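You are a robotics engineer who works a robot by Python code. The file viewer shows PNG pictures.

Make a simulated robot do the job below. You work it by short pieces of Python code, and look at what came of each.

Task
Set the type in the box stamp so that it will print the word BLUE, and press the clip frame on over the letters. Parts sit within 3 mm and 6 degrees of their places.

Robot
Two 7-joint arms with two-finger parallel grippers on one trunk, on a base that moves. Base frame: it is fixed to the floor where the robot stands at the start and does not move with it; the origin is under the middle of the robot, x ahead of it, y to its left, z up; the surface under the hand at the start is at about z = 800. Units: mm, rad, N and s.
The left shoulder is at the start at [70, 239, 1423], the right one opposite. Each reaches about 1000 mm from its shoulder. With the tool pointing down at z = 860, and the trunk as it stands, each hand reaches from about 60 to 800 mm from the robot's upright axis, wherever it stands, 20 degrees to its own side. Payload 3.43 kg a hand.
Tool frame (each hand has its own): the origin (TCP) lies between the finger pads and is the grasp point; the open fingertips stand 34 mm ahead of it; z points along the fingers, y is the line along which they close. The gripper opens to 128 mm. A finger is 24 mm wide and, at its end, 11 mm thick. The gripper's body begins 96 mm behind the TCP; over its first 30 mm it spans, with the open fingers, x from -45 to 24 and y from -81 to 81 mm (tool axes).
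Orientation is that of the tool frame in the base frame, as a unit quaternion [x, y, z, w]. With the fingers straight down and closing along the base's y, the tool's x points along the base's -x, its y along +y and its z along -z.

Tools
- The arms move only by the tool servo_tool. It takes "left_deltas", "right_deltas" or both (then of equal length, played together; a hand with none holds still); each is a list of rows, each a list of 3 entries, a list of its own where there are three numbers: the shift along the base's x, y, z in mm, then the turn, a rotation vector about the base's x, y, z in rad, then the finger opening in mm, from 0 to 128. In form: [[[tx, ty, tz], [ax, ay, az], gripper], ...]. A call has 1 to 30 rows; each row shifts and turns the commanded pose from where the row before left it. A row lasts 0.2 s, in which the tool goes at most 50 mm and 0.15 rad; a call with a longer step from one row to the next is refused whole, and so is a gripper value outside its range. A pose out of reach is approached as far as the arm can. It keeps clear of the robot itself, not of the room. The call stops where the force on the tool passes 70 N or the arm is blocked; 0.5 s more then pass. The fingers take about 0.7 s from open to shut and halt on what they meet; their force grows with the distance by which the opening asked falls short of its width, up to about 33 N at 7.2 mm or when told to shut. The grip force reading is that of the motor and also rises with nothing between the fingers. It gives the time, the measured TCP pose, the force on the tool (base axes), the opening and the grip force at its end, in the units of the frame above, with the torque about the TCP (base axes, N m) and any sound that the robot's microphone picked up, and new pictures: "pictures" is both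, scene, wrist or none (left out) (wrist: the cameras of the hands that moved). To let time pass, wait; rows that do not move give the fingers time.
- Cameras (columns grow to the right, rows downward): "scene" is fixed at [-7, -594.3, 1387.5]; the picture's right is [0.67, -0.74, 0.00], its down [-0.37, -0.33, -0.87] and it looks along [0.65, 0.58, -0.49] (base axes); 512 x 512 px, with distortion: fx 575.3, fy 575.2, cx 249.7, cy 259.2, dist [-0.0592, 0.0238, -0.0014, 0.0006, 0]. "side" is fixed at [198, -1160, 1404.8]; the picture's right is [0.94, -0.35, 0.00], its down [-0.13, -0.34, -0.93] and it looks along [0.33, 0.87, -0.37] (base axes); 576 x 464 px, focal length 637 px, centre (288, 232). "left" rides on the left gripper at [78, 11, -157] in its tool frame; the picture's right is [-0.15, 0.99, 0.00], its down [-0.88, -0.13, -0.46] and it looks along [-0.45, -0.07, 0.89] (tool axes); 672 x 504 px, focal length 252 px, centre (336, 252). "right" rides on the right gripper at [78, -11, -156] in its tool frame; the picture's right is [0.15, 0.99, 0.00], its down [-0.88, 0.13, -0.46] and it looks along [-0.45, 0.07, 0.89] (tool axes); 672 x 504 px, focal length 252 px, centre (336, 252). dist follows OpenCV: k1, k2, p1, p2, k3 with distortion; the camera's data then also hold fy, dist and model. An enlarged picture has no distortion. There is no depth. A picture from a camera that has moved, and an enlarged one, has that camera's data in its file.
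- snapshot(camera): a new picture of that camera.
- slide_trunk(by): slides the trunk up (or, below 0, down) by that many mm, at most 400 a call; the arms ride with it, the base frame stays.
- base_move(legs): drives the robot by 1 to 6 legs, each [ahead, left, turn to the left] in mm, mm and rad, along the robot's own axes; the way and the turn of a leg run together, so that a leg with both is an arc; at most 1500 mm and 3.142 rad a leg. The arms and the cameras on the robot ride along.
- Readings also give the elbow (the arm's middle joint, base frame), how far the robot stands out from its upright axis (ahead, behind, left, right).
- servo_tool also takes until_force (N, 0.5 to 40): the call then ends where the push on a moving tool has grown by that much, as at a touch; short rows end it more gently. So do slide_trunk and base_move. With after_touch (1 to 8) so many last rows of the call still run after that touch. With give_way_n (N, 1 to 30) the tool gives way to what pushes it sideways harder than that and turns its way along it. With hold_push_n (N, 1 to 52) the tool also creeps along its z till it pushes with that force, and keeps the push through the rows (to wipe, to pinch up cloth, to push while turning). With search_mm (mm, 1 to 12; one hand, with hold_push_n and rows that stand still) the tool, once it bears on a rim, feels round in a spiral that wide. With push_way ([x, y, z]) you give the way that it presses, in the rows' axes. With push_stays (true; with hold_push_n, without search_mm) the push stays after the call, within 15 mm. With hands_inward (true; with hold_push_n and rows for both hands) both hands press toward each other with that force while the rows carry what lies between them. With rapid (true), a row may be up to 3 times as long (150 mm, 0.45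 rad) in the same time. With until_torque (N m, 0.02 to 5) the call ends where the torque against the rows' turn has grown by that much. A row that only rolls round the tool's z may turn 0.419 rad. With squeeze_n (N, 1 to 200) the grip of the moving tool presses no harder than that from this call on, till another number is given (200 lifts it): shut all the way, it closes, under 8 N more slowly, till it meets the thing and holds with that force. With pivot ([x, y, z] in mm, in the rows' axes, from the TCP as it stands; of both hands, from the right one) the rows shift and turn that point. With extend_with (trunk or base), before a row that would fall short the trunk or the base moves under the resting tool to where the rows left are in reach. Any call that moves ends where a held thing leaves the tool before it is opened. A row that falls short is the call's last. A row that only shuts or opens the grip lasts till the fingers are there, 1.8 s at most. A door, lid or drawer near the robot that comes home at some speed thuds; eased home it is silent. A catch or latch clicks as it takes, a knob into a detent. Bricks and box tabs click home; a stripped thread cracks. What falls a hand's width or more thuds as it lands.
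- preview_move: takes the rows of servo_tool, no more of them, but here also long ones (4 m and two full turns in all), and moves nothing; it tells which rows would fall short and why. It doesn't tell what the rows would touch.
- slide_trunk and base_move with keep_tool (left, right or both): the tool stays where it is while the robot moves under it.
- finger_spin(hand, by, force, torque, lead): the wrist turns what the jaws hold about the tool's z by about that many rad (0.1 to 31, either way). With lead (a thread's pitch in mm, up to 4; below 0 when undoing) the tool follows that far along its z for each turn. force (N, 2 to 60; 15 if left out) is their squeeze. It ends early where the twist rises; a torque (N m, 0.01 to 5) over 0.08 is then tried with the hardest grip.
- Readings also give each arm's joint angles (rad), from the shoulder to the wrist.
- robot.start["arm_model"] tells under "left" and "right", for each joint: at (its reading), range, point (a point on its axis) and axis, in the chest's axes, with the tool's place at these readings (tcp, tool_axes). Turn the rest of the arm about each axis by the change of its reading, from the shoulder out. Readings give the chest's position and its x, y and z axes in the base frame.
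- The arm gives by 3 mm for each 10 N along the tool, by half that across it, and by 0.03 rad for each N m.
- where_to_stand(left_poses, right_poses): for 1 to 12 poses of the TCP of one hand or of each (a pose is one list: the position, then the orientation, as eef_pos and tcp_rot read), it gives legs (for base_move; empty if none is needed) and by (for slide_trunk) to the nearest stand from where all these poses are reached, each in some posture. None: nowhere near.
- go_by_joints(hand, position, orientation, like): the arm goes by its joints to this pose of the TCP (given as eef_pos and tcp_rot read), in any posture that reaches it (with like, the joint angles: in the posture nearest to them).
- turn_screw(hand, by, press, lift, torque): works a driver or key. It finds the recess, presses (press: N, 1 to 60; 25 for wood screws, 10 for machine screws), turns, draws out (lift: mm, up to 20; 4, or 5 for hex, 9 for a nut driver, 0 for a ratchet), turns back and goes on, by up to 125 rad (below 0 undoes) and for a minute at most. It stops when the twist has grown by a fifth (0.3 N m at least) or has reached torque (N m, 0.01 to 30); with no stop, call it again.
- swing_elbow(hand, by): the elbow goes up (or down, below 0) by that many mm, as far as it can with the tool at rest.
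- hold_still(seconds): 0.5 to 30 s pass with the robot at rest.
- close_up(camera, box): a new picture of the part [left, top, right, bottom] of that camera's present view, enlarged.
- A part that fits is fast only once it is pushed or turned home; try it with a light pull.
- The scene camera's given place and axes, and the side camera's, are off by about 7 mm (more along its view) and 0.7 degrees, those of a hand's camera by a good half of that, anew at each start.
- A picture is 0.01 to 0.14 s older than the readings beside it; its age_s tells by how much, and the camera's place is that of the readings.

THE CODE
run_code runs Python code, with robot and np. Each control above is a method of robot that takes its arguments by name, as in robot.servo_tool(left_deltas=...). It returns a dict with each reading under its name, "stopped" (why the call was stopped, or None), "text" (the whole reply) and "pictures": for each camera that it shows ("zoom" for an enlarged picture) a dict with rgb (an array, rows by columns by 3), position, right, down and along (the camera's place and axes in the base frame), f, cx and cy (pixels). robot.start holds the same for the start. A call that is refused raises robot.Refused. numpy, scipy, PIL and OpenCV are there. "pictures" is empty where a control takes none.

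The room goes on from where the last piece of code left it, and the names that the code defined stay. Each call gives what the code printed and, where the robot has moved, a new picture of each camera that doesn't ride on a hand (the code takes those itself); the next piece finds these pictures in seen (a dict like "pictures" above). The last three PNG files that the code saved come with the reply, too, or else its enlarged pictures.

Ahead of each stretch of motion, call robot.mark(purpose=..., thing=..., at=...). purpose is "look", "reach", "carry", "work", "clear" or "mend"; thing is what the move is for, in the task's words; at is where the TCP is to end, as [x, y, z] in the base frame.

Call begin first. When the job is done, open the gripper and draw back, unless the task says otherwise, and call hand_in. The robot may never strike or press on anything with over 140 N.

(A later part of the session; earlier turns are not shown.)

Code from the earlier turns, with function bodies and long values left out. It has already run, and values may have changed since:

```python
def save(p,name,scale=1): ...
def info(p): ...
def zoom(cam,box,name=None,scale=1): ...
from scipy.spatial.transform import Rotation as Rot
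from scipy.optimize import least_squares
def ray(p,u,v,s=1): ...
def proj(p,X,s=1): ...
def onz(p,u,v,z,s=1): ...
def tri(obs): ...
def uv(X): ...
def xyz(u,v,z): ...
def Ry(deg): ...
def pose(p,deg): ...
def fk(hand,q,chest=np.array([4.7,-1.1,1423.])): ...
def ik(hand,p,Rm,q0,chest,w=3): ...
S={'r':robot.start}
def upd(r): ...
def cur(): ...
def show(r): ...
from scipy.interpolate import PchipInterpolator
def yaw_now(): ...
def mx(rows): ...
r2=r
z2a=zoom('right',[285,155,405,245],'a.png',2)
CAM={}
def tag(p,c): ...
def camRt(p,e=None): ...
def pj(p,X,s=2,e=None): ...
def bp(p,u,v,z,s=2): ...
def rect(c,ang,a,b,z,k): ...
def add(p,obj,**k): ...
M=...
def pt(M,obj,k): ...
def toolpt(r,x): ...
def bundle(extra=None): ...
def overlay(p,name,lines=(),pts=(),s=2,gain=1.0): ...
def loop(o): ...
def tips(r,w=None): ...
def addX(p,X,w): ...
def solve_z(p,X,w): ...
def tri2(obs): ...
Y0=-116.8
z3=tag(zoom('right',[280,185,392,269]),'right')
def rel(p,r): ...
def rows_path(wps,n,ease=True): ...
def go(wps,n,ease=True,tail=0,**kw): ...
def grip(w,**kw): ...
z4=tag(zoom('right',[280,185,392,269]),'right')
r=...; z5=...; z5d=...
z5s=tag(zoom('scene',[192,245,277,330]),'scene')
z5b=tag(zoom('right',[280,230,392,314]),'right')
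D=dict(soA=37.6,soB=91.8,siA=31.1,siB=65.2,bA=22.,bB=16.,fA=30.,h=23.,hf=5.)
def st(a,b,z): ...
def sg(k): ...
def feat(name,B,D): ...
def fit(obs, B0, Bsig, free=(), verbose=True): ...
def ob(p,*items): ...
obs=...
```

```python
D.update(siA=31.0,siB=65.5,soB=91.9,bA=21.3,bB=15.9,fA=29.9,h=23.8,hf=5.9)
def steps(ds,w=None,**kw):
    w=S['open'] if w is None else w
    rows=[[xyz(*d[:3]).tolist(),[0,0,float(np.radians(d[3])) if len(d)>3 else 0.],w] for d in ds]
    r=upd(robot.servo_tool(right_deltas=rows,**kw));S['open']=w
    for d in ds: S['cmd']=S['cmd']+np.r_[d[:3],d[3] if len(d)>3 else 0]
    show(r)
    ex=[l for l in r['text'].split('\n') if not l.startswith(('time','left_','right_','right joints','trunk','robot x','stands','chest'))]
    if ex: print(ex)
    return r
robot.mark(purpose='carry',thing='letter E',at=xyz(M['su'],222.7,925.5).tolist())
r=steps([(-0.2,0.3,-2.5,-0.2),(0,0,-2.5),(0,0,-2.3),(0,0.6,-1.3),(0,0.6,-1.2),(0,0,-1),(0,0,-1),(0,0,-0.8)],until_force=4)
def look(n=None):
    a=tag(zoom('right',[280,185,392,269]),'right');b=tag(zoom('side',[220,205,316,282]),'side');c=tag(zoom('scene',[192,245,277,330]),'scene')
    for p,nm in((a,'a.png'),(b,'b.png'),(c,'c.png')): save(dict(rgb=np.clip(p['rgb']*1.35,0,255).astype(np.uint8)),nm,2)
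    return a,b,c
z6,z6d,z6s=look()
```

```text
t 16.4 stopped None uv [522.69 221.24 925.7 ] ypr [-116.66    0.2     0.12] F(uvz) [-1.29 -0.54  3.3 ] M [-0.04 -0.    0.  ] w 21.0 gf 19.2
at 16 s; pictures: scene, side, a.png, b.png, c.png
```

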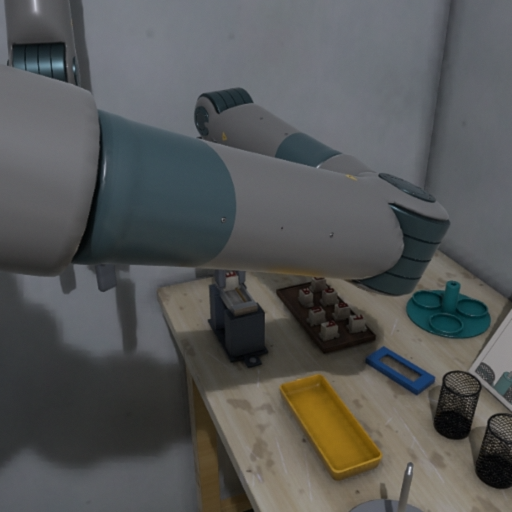

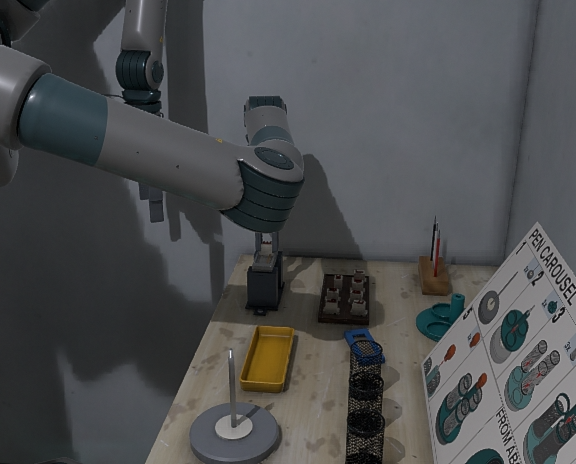

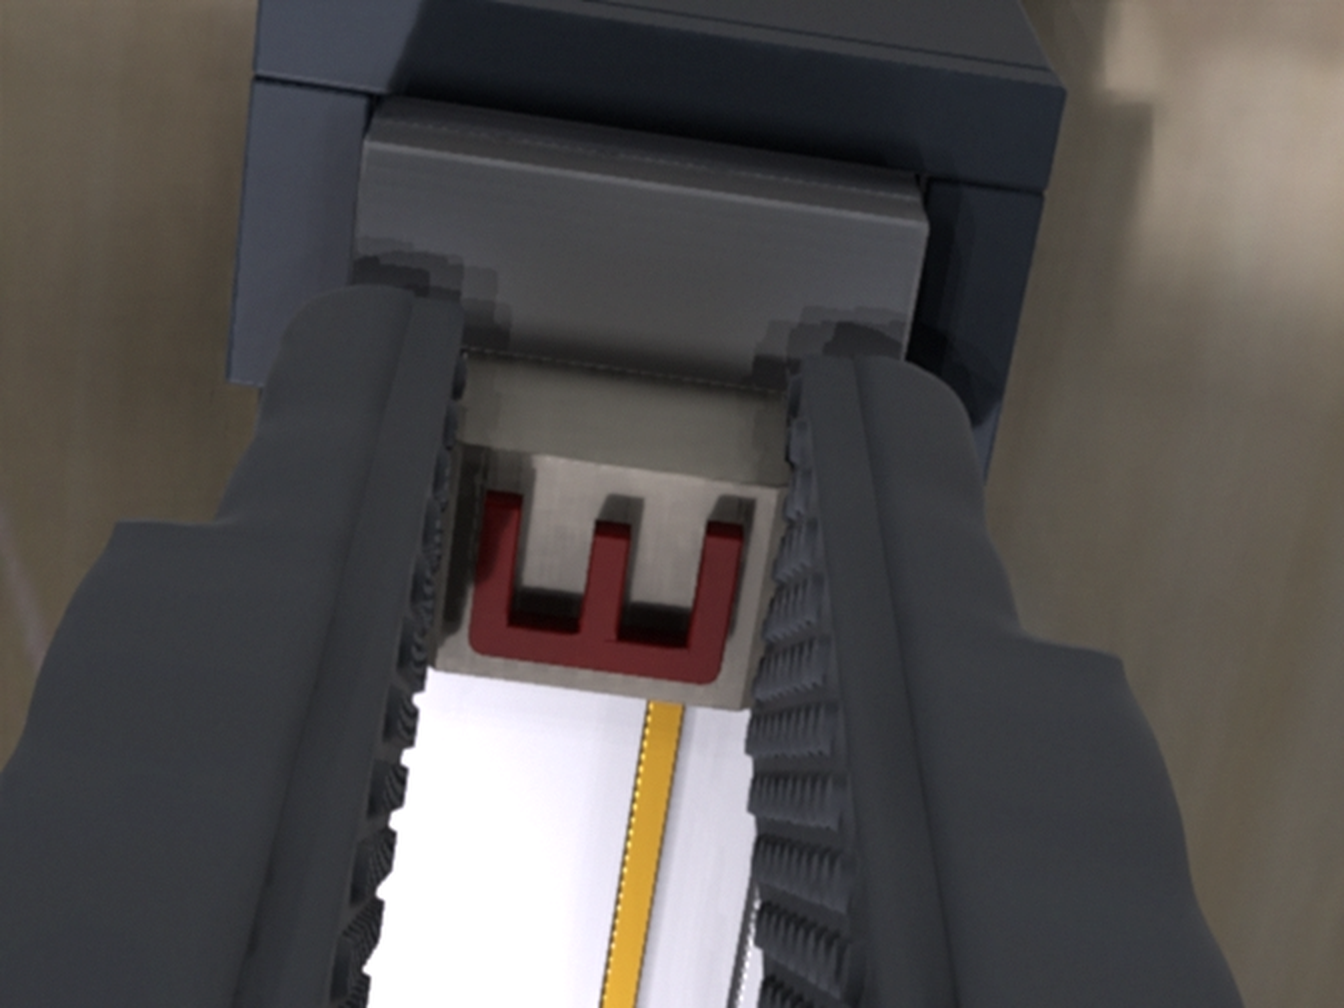

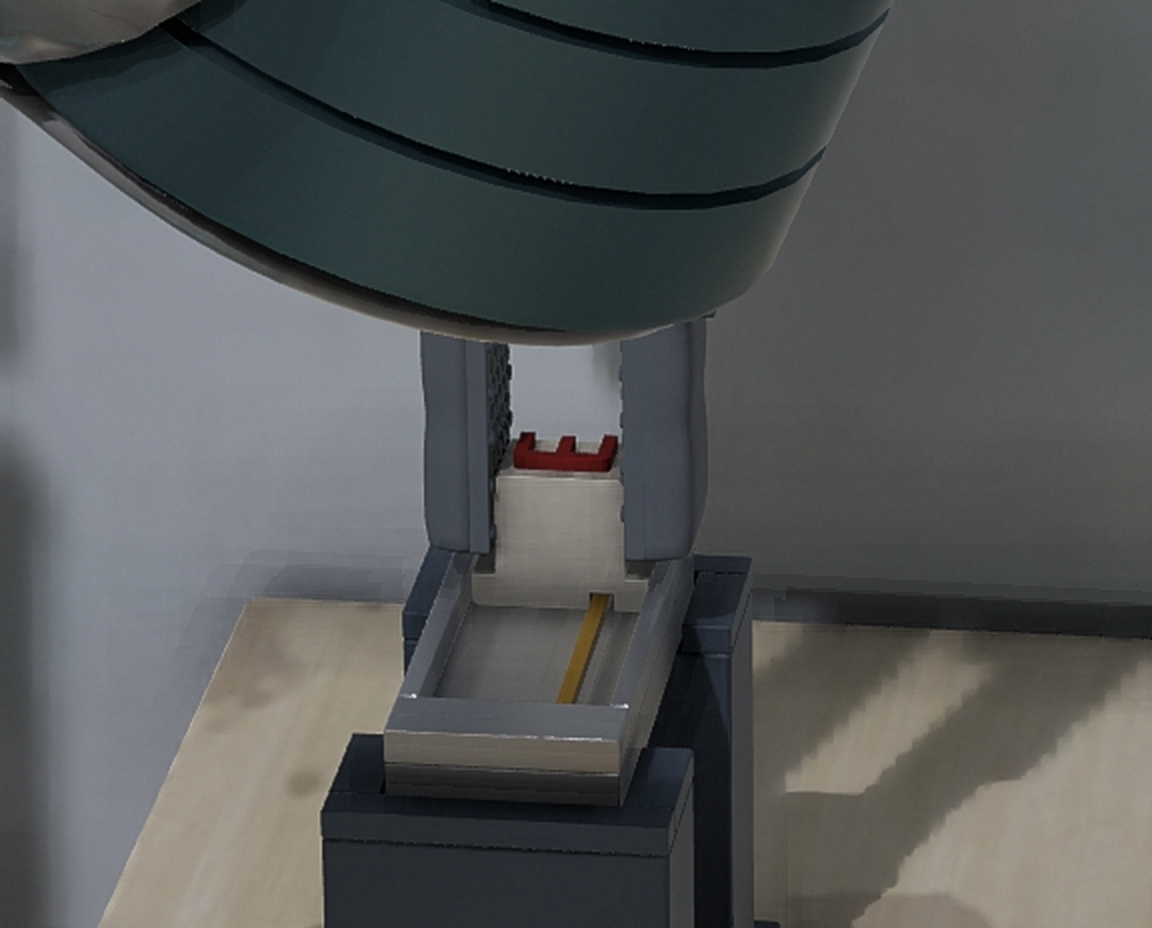

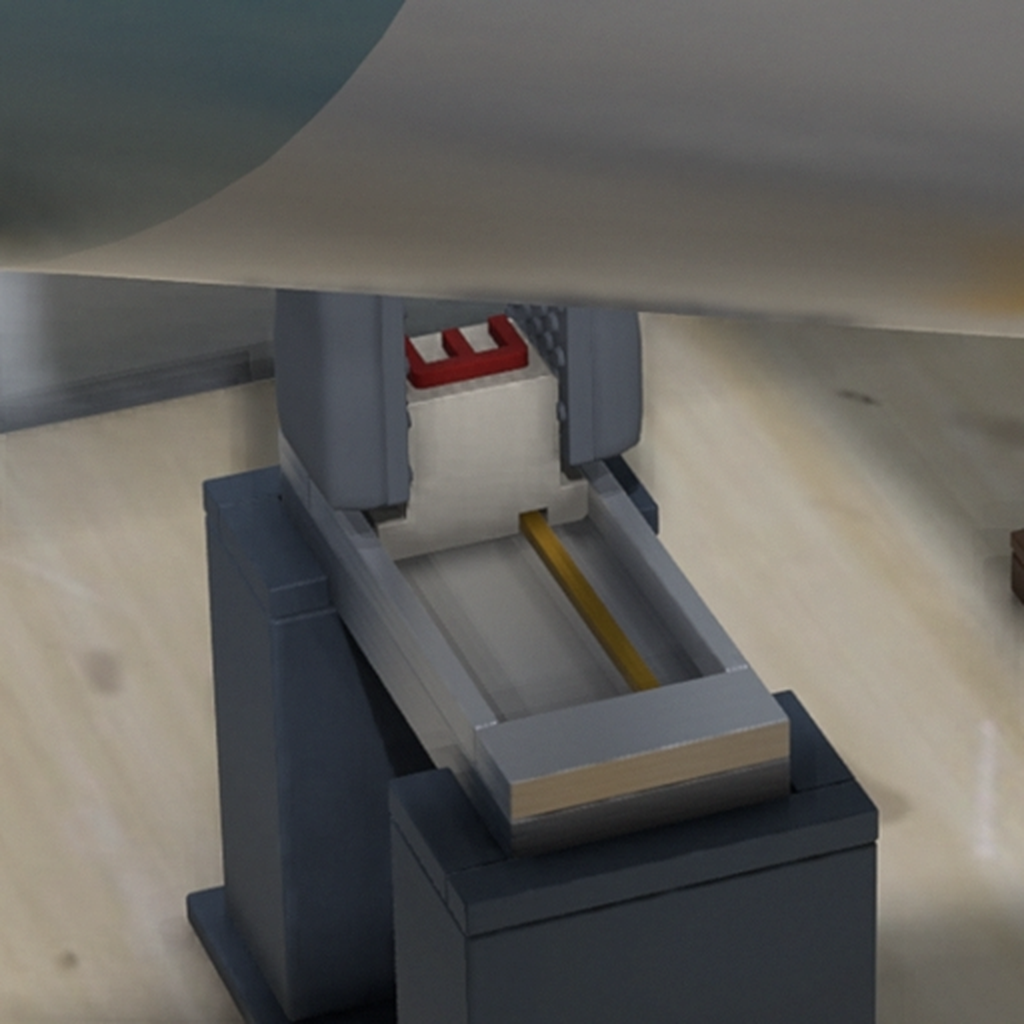

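```python
print(S['cmd'])
YU=Y0-180+M['Ua']
robot.mark(purpose='clear',thing='letter E',at=xyz(S['cmd'][0],S['cmd'][1],950).tolist())
r=grip(32)
c=S['cmd'].copy()
wp=[(c[0],c[1],946,c[3],32),(c[0]+12,c[1]-3,960,c[3]-12,33),(610,195,948,c[3]-110,35),(M['Uu'],M['Uv']+5.7,885,YU,36),(M['Uu'],M['Uv']+5.7,852,YU,36)]
rows=rows_path(wp,29);print(mx(rows))
pv=robot.preview_move(right_deltas=rows)['text'];print(pv)
```

```text
[ 523.67  223.    924.4  -117.14]
t 18.1 stopped None uv [522.87 221.1  925.7 ] ypr [-116.81    0.2     0.12] F(uvz) [-0.04 -0.58 -0.6 ] M [0.01 0.   0.  ] w 32.0 gf 0.0
(np.float64(14.09383332745847), np.float64(0.1782395209836865))
every row is in reach
at 18 s; pictures: scene, side
```

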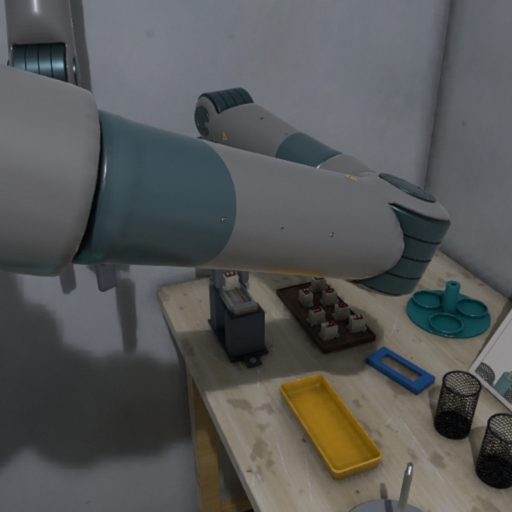

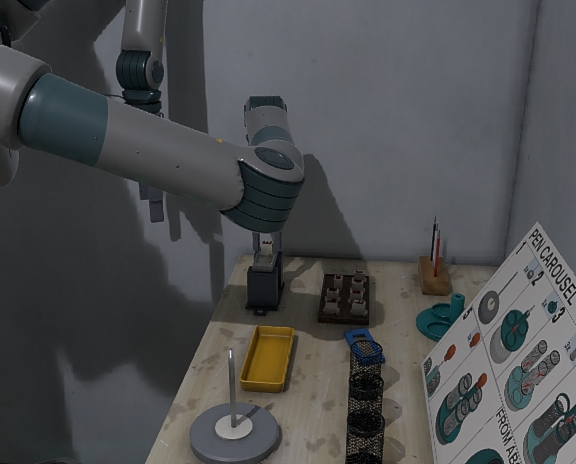

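```python
def rows_path(wps,n,ease=True,rw=150):
    W=np.array([[*S['cmd'],S['open']]]+[list(w) for w in wps],float)
    seg=np.maximum(np.linalg.norm(np.diff(W[:,:3],axis=0),axis=1),np.abs(np.diff(W[:,3]))*np.pi/180*rw)+1e-3
    s=np.r_[0,np.cumsum(seg)]/seg.sum()
    F=PchipInterpolator(s,W,axis=0)
    t=np.linspace(0,1,n+1)
    if ease and n>3:
        w=np.ones(n);k=min(2,n//3)
        for i in range(k): w[i]=w[-1-i]=(i+1)/(k+1)
        t=np.r_[0,np.cumsum(w)]/w.sum()
    X=F(t)
    return [[xyz(*(X[i+1]-X[i])[:3]).tolist(),[0,0,float(np.radians(X[i+1,3]-X[i,3]))],float(np.clip(X[i+1,4],0,128))] for i in range(n)]
wp=[(c[0],c[1],948,c[3],32),(c[0]+12,c[1]-3,960,c[3]-18,33),(612,195,945,c[3]-115,35),(M['Uu'],M['Uv']+5.7,878,YU,36)]
rows=rows_path(wp,29);print(mx(rows))
if mx(rows)[1]<0.15:
    robot.mark(purpose='reach',thing='letter U',at=xyz(M['Uu'],M['Uv']+5.7,852).tolist())
    r=go(wp,29);print(r['right_joint angles'])
    z7=tag(zoom('right',[280,185,392,269]),'right');r7=r
    overlay(z7,'a.png',tips(r)+[(loop(o),(0,255,255)) for o in 'UB'],gain=1.4)
    z7d=tag(zoom('side',[290,240,386,317]),'side')
    overlay(z7d,'b.png',tips(r)+[(loop(o),(0,255,255)) for o in 'UB'],gain=1.5)
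    z7s=tag(zoom('scene',[192,245,277,330]),'scene');save(z7s,'c.png',2)
```

```text
(np.float64(12.725913289572418), np.float64(0.14553017608222676))
t 24.4 stopped None uv [659.84 181.28 877.9 ] ypr [63.6   0.17  0.38] F(uvz) [ 0.27 -0.31 -0.9 ] M [ 0.02 -0.01  0.02] w 35.4 gf 0.0
[1.004, 0.372, -1.072, 1.395, -2.14, 1.716, 2.88]
at 24 s; pictures: scene, side, a.png, b.png, c.png
```

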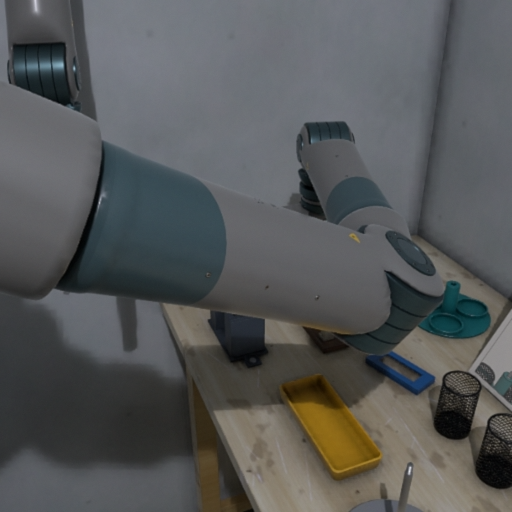

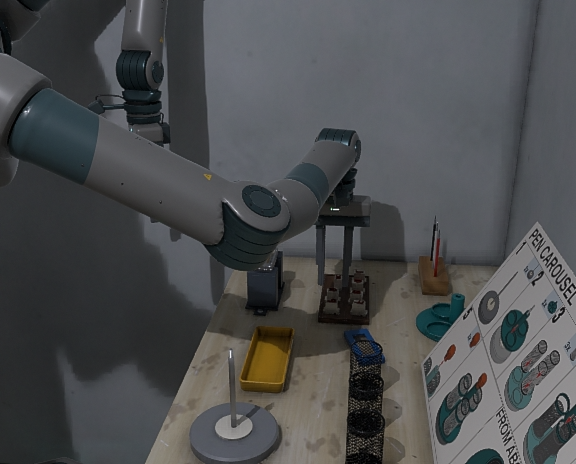

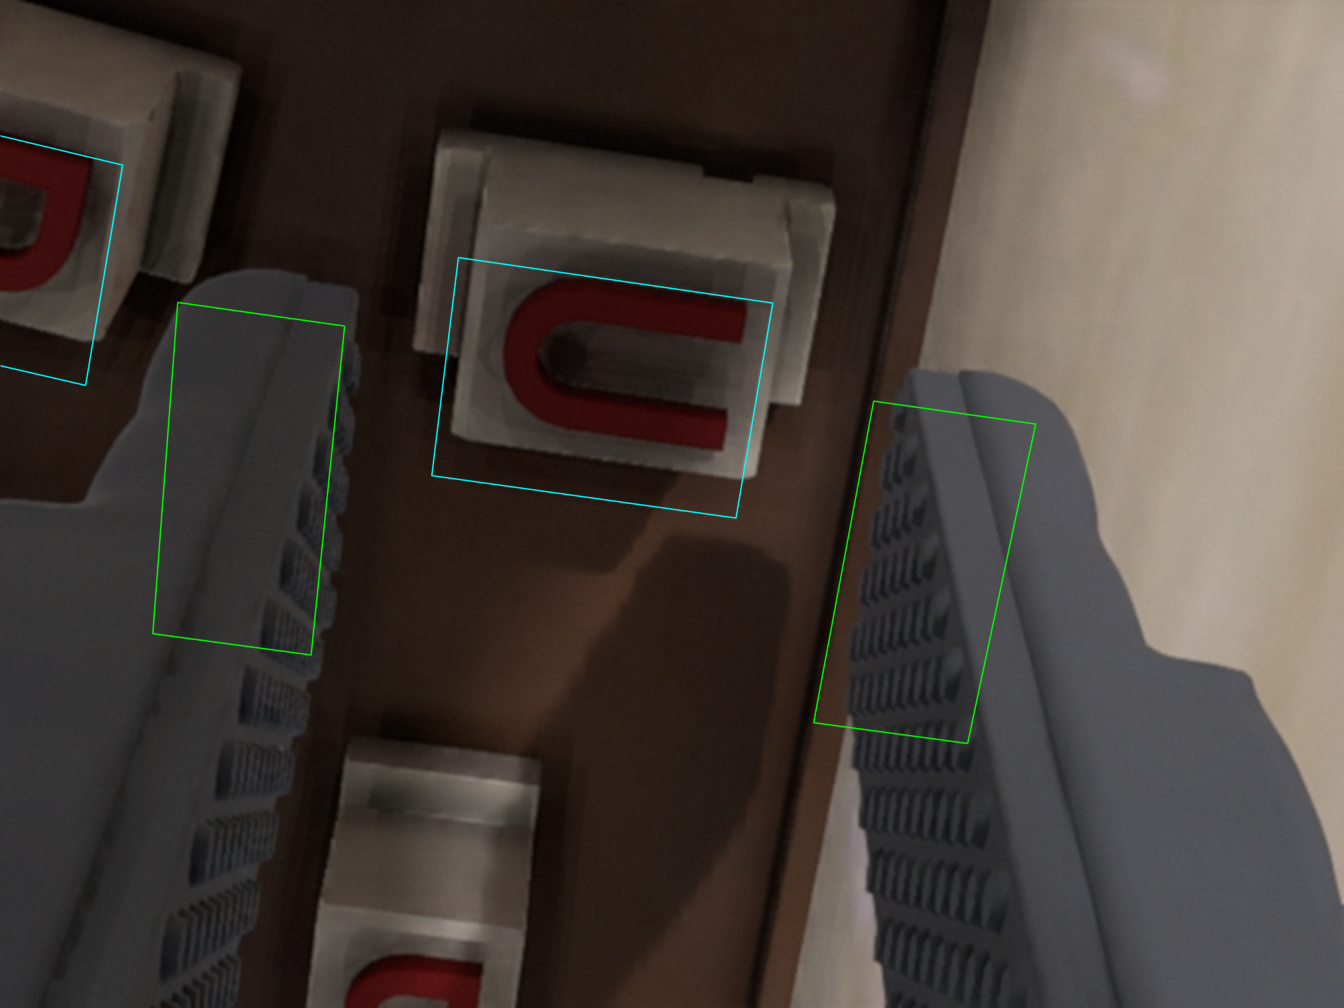

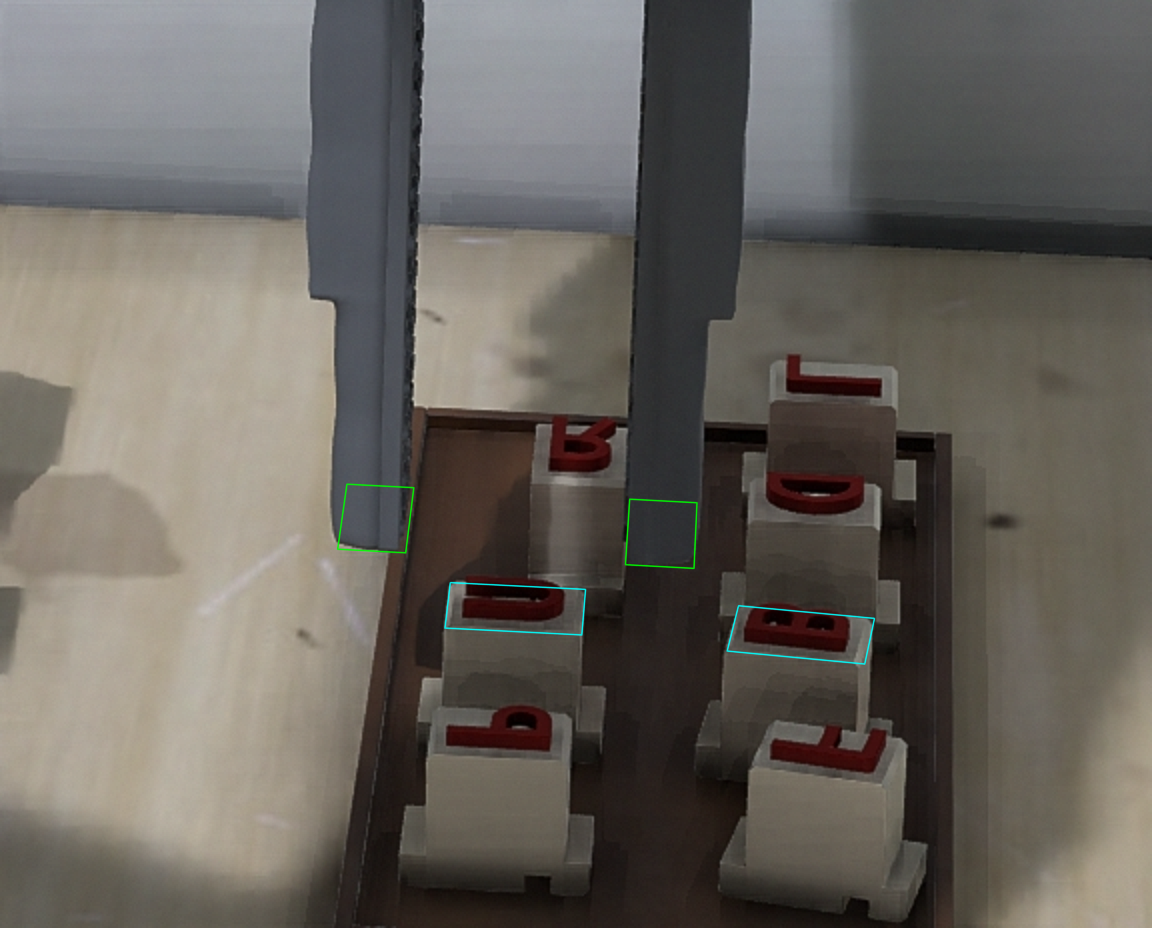

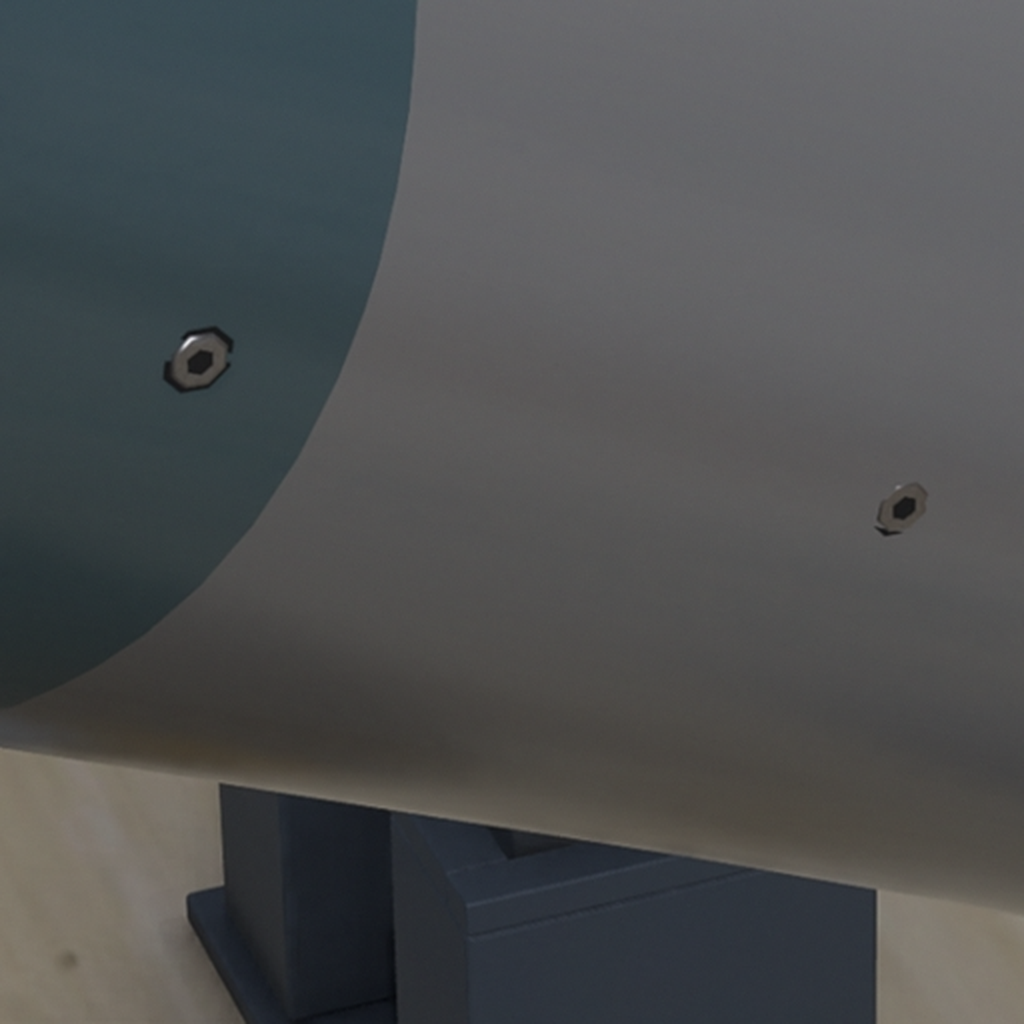

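```python
Rq=Rot.from_quat(r2['right_tcp_rot']).as_matrix();Rm,t=camRt(z2a)
TC_R=Rq.T@Rm;TC_t=Rq.T@(t-np.array(r2['right_eef_pos']))
print(TC_t,TC_R)
def tcam(p):
    q=dict(p);q.update(position=TC_t,right=TC_R[:,0],down=TC_R[:,1],along=TC_R[:,2],cam='tool');return q
def inhand(p,ws,z):
    X=np.array([bp(tcam(p),*w,z) for w in ws]);c=X.mean(0)
    a=(X[1]-X[0]+X[2]-X[3])/2;b=(X[0]-X[3]+X[1]-X[2])/2
    print('centre',c,'len',np.linalg.norm(a).round(2),'wid',np.linalg.norm(b).round(2),'front x',X[:2,0].mean().round(2),'yaw(world sense)',np.degrees(np.arctan2(a[0],a[1])).round(2),np.degrees(np.arctan2(-b[1],b[0])).round(2))
    return c
print('tips',[bp(tcam(z7),*w,34) for w in((358,289),(908,369))],[bp(tcam(z3),*w,34) for w in((352,288),(912,370))],[bp(tcam(z5),*w,34) for w in((465,305),(803,354))])
print('U');inhand(z7,[(477,224),(791,265),(756,479),(451,436)],46.0)
print('U foot');inhand(z7,[(438,146),(835,203),(801,406),(414,348)],46.0+18)
print('E before');inhand(z3,[(455,428),(796,477),(760,702),(427,656)],20.6)
print('E held');inhand(z5,[(455,443),(786,487),(750,710),(430,670)],20.2)
```

```text
[  74.68   -6.34 -157.88] [[ 0.15 -0.88 -0.45]
 [ 0.99  0.13  0.07]
 [ 0.   -0.46  0.89]]
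tips [array([ 12.09, -18.23,  34.  ]), array([12.03, 18.44, 34.  ])] [array([ 12.1 , -18.62,  34.  ]), array([12.  , 18.71, 34.  ])] [array([ 12.05, -11.16,  34.  ]), array([12.02, 11.37, 34.  ])]
U
centre [ 6.27 -0.34 46.  ] len 21.96 wid 15.8 front x 14.17 yaw(world sense) 0.43 0.21
U foot
centre [ 6.17 -0.37 64.  ] len 29.96 wid 15.97 front x 14.15 yaw(world sense) -0.12 0.15
E before
centre [ 0.54  0.33 20.6 ] len 21.69 wid 15.74 front x 8.41 yaw(world sense) -0.15 0.48
E held
centre [-0.13  0.15 20.2 ] len 20.91 wid 15.65 front x 7.69 yaw(world sense) 0.56 0.75
at 24 s; pictures: none, as the robot has not moved
```

```python
c=S['cmd'].copy()
r=go([(c[0]+0.35,c[1]-0.2,852,c[3]+0.15,34)],5)
z8=tag(zoom('right',[280,185,392,269]),'right');save(z8,'a.png',2)
r=grip(0,squeeze_n=22)
z9=tag(zoom('right',[280,185,392,269]),'right');save(z9,'b.png',2)
```

```text
t 25.8 stopped None uv [660.83 180.88 852.1 ] ypr [63.6   0.27  0.44] F(uvz) [1.03 0.18 0.4 ] M [-0.03 -0.01  0.  ] w 35.4 gf 0.0
t 26.9 stopped None uv [661.23 180.75 851.8 ] ypr [63.6   0.21  0.53] F(uvz) [ 0.54 -0.4   0.1 ] M [0.   0.01 0.01] w 21.1 gf 19.5
at 27 s; pictures: scene, side, a.png, b.png
```

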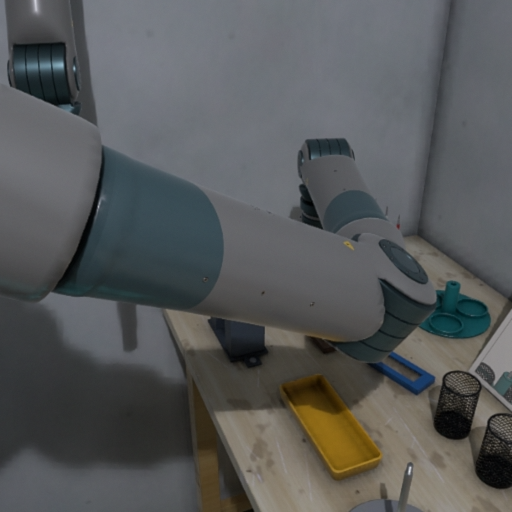

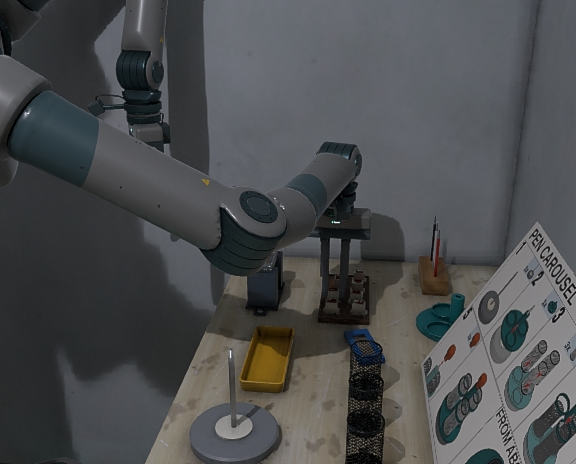

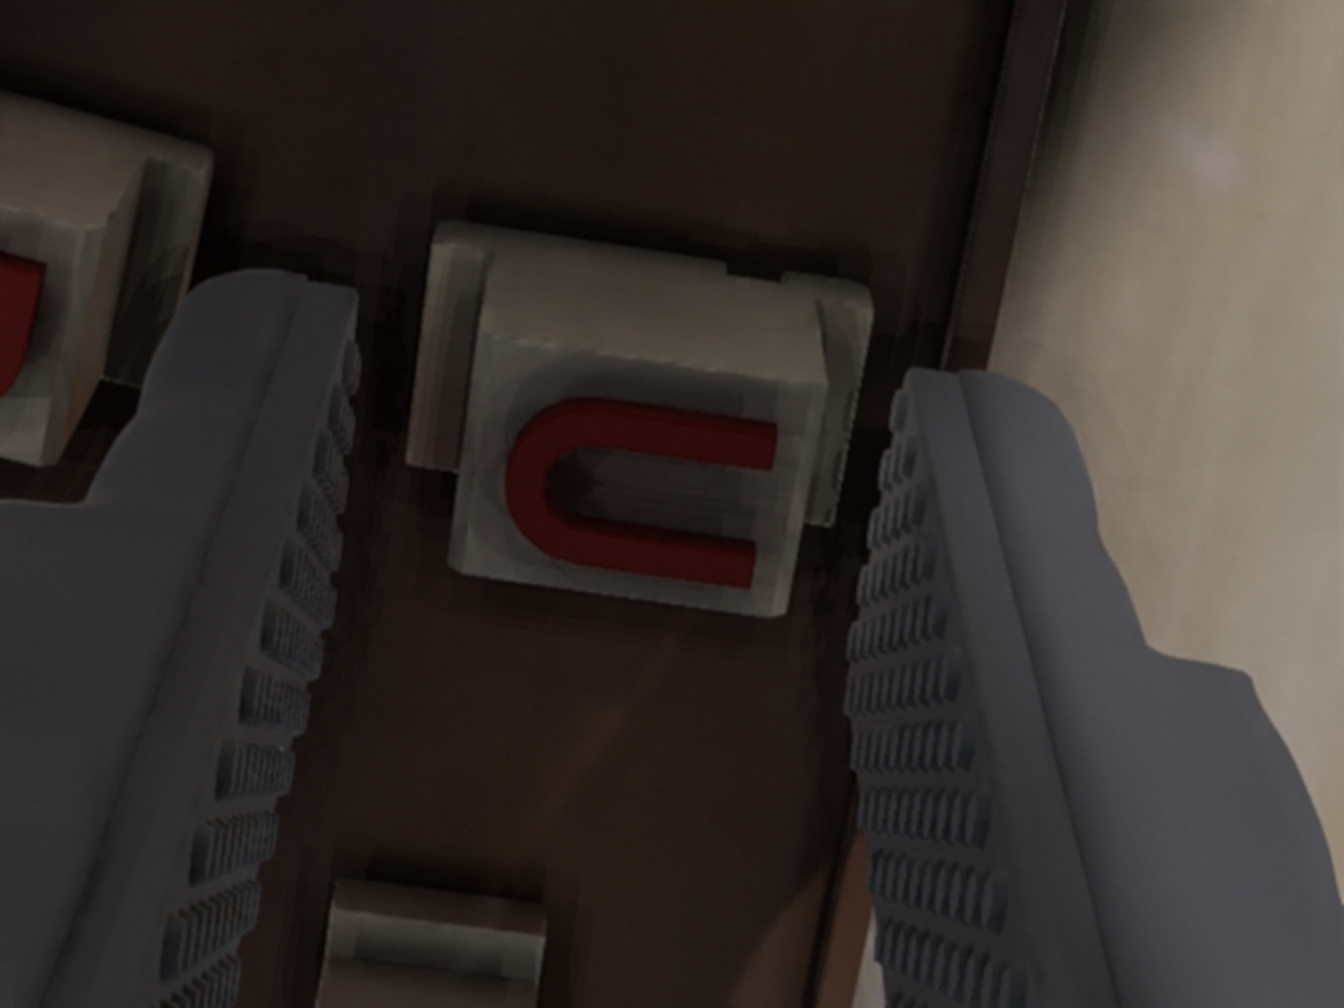

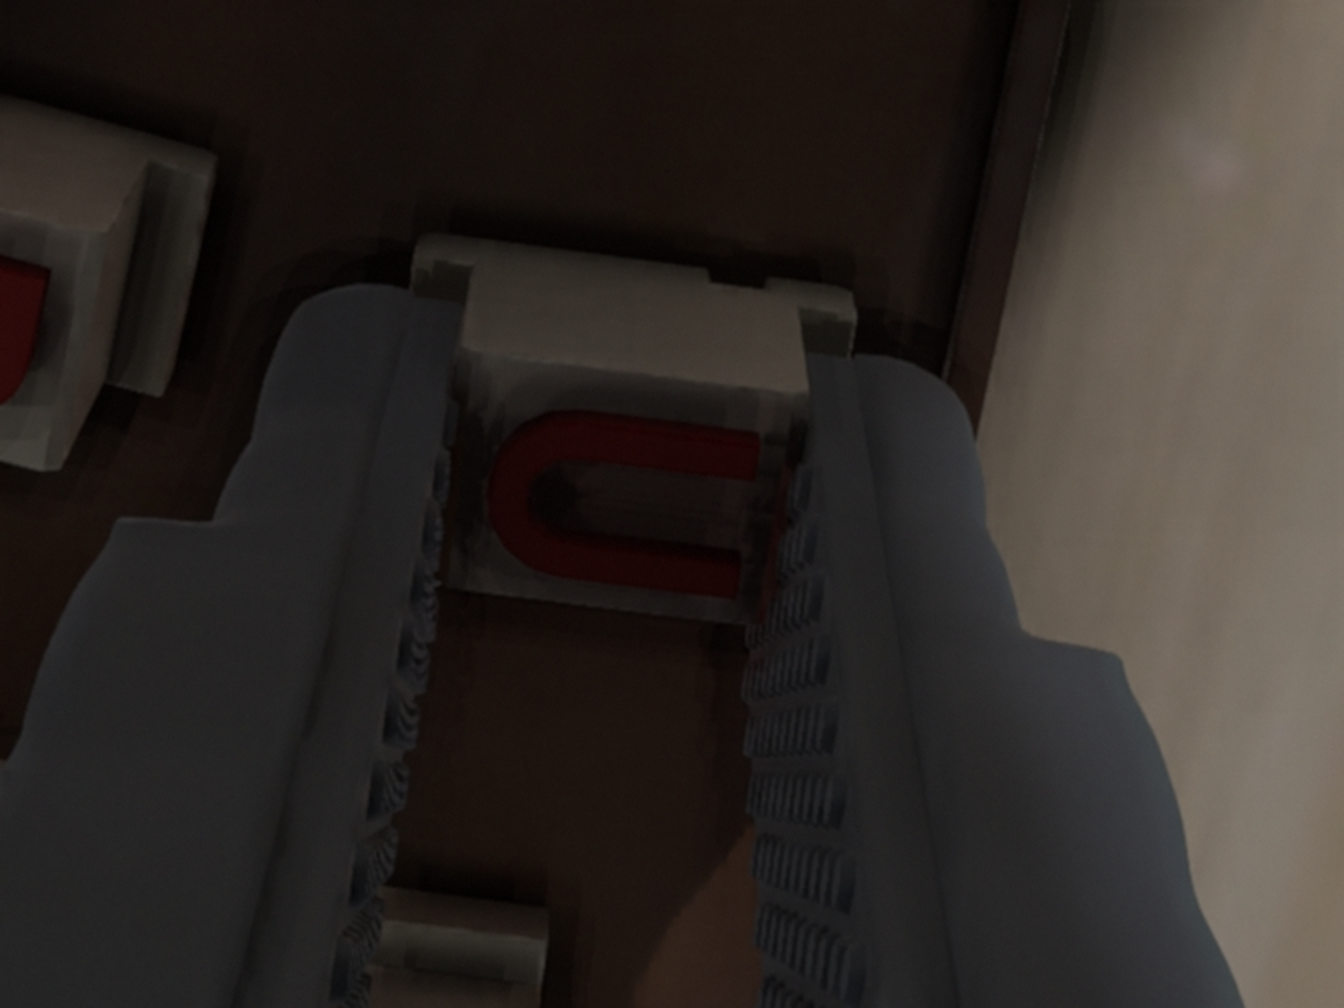

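```python
inhand(z9,[(462,349),(808,391),(770,625),(436,586)],20.0)
c=S['cmd'].copy();ys=-117.14
wp=[(c[0],c[1],886,c[3],0),(625,180,935,c[3]+75,0),(545,190,957,ys-12,0),(524.5,196,950,ys,0),(523.65,198.3,936,ys,0)]
rows=rows_path(wp,30,rw=200);print(mx(rows))
X=np.cumsum([np.r_[uv(r_[0]),np.degrees(r_[1][2])] for r_ in rows],0)+c;print(X[::2])
def play(rows,wp,**kw):
    r=upd(robot.servo_tool(right_deltas=rows,**kw));S['cmd']=np.array(wp[-1][:4],float);S['open']=wp[-1][4];show(r);return r
if mx(rows)[1]<0.15:
    robot.mark(purpose='carry',thing='letter U',at=xyz(523.7,201,925).tolist())
    r=play(rows,wp);print(r['right_joint angles'],r['right_elbow'])
    z10,z10d,z10s=look()
```

```text
centre [ 6.1   0.16 20.  ] len 21.47 wid 15.9 front x 14.05 yaw(world sense) 1.27 0.75
(np.float64(17.98251995923067), np.float64(0.16016138299970084))
[[ 660.1   180.81  861.36 -296.44]
 [ 659.92  180.8   891.18 -296.01]
 [ 657.03  180.7   905.69 -288.96]
 [ 651.27  180.5   916.19 -275.37]
 [ 643.59  180.28  923.74 -258.06]
 [ 634.92  180.09  929.42 -239.83]
 [ 626.2   180.    934.3  -223.47]
 [ 617.65  180.17  939.18 -209.62]
 [ 608.34  180.79  943.89 -195.83]
 [ 598.03  181.85  948.2  -182.04]
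 [ 586.47  183.37  951.89 -168.24]
 [ 573.45  185.31  954.73 -154.45]
 [ 558.74  187.69  956.5  -140.65]
 [ 541.3   190.7   956.73 -126.51]
 [ 523.97  196.98  945.52 -117.14]]
at 27 s; pictures: none, as the robot has not moved
```

```python
def rows_idx(keys):
    # keys: list of (row index, u,v,z,yaw,opening)
    W=np.array([[0,*S['cmd'],S['open']]]+[list(k) for k in keys],float)
    X=PchipInterpolator(W[:,0],W[:,1:],axis=0)(np.arange(int(W[-1,0])+1));return X
def to_rows(X): return [[xyz(*(X[i+1]-X[i])[:3]).tolist(),[0,0,float(np.radians(X[i+1,3]-X[i,3]))],float(np.clip(X[i+1,4],0,128))] for i in range(len(X)-1)]
X=rows_idx([(3,c[0],c[1],884,0,0),(12,625,180,936,0,0),(24,540,190,957,0,0),(27,524.3,196.5,950,0,0),(30,523.65,198.3,936,0,0)])
w=np.r_[0,0,0.3,0.7,np.ones(21),0.7,0.3,0,0,0];X[:,3]=c[3]+(ys-c[3])*np.r_[0,np.cumsum(w)]/w.sum()
rows=to_rows(X);print(mx(rows));print(X[-8:])
if mx(rows)[1]<0.15:
    robot.mark(purpose='carry',thing='letter U',at=xyz(523.7,201,925).tolist())
    r=play(rows,[X[-1]]);print(r['right_joint angles'],r['right_elbow'])
    z10,z10d,z10s=look()
```

```text
(np.float64(11.827745597097987), np.float64(0.13605823246285223))
[[ 546.2   188.69  956.8  -140.53    0.  ]
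 [ 540.    190.    957.   -132.73    0.  ]
 [ 533.42  192.06  955.88 -124.94    0.  ]
 [ 527.26  194.69  953.2  -119.48    0.  ]
 [ 524.3   196.5   950.   -117.14    0.  ]
 [ 523.95  197.38  946.28 -117.14    0.  ]
 [ 523.73  198.04  941.53 -117.14    0.  ]
 [ 523.65  198.3   936.   -117.14    0.  ]]
t 33.7 stopped None uv [523.82 197.05 936.3 ] ypr [-116.81    0.23    0.28] F(uvz) [-0.32  0.62 -0.5 ] M [-0.    0.03 -0.03] w 21.1 gf 19.4
[1.229, 0.415, -1.435, 1.815, -1.883, 1.635, 0.265] [453.5, -381.7, 1162.1]
at 34 s; pictures: scene, side, a.png, b.png, c.png
```

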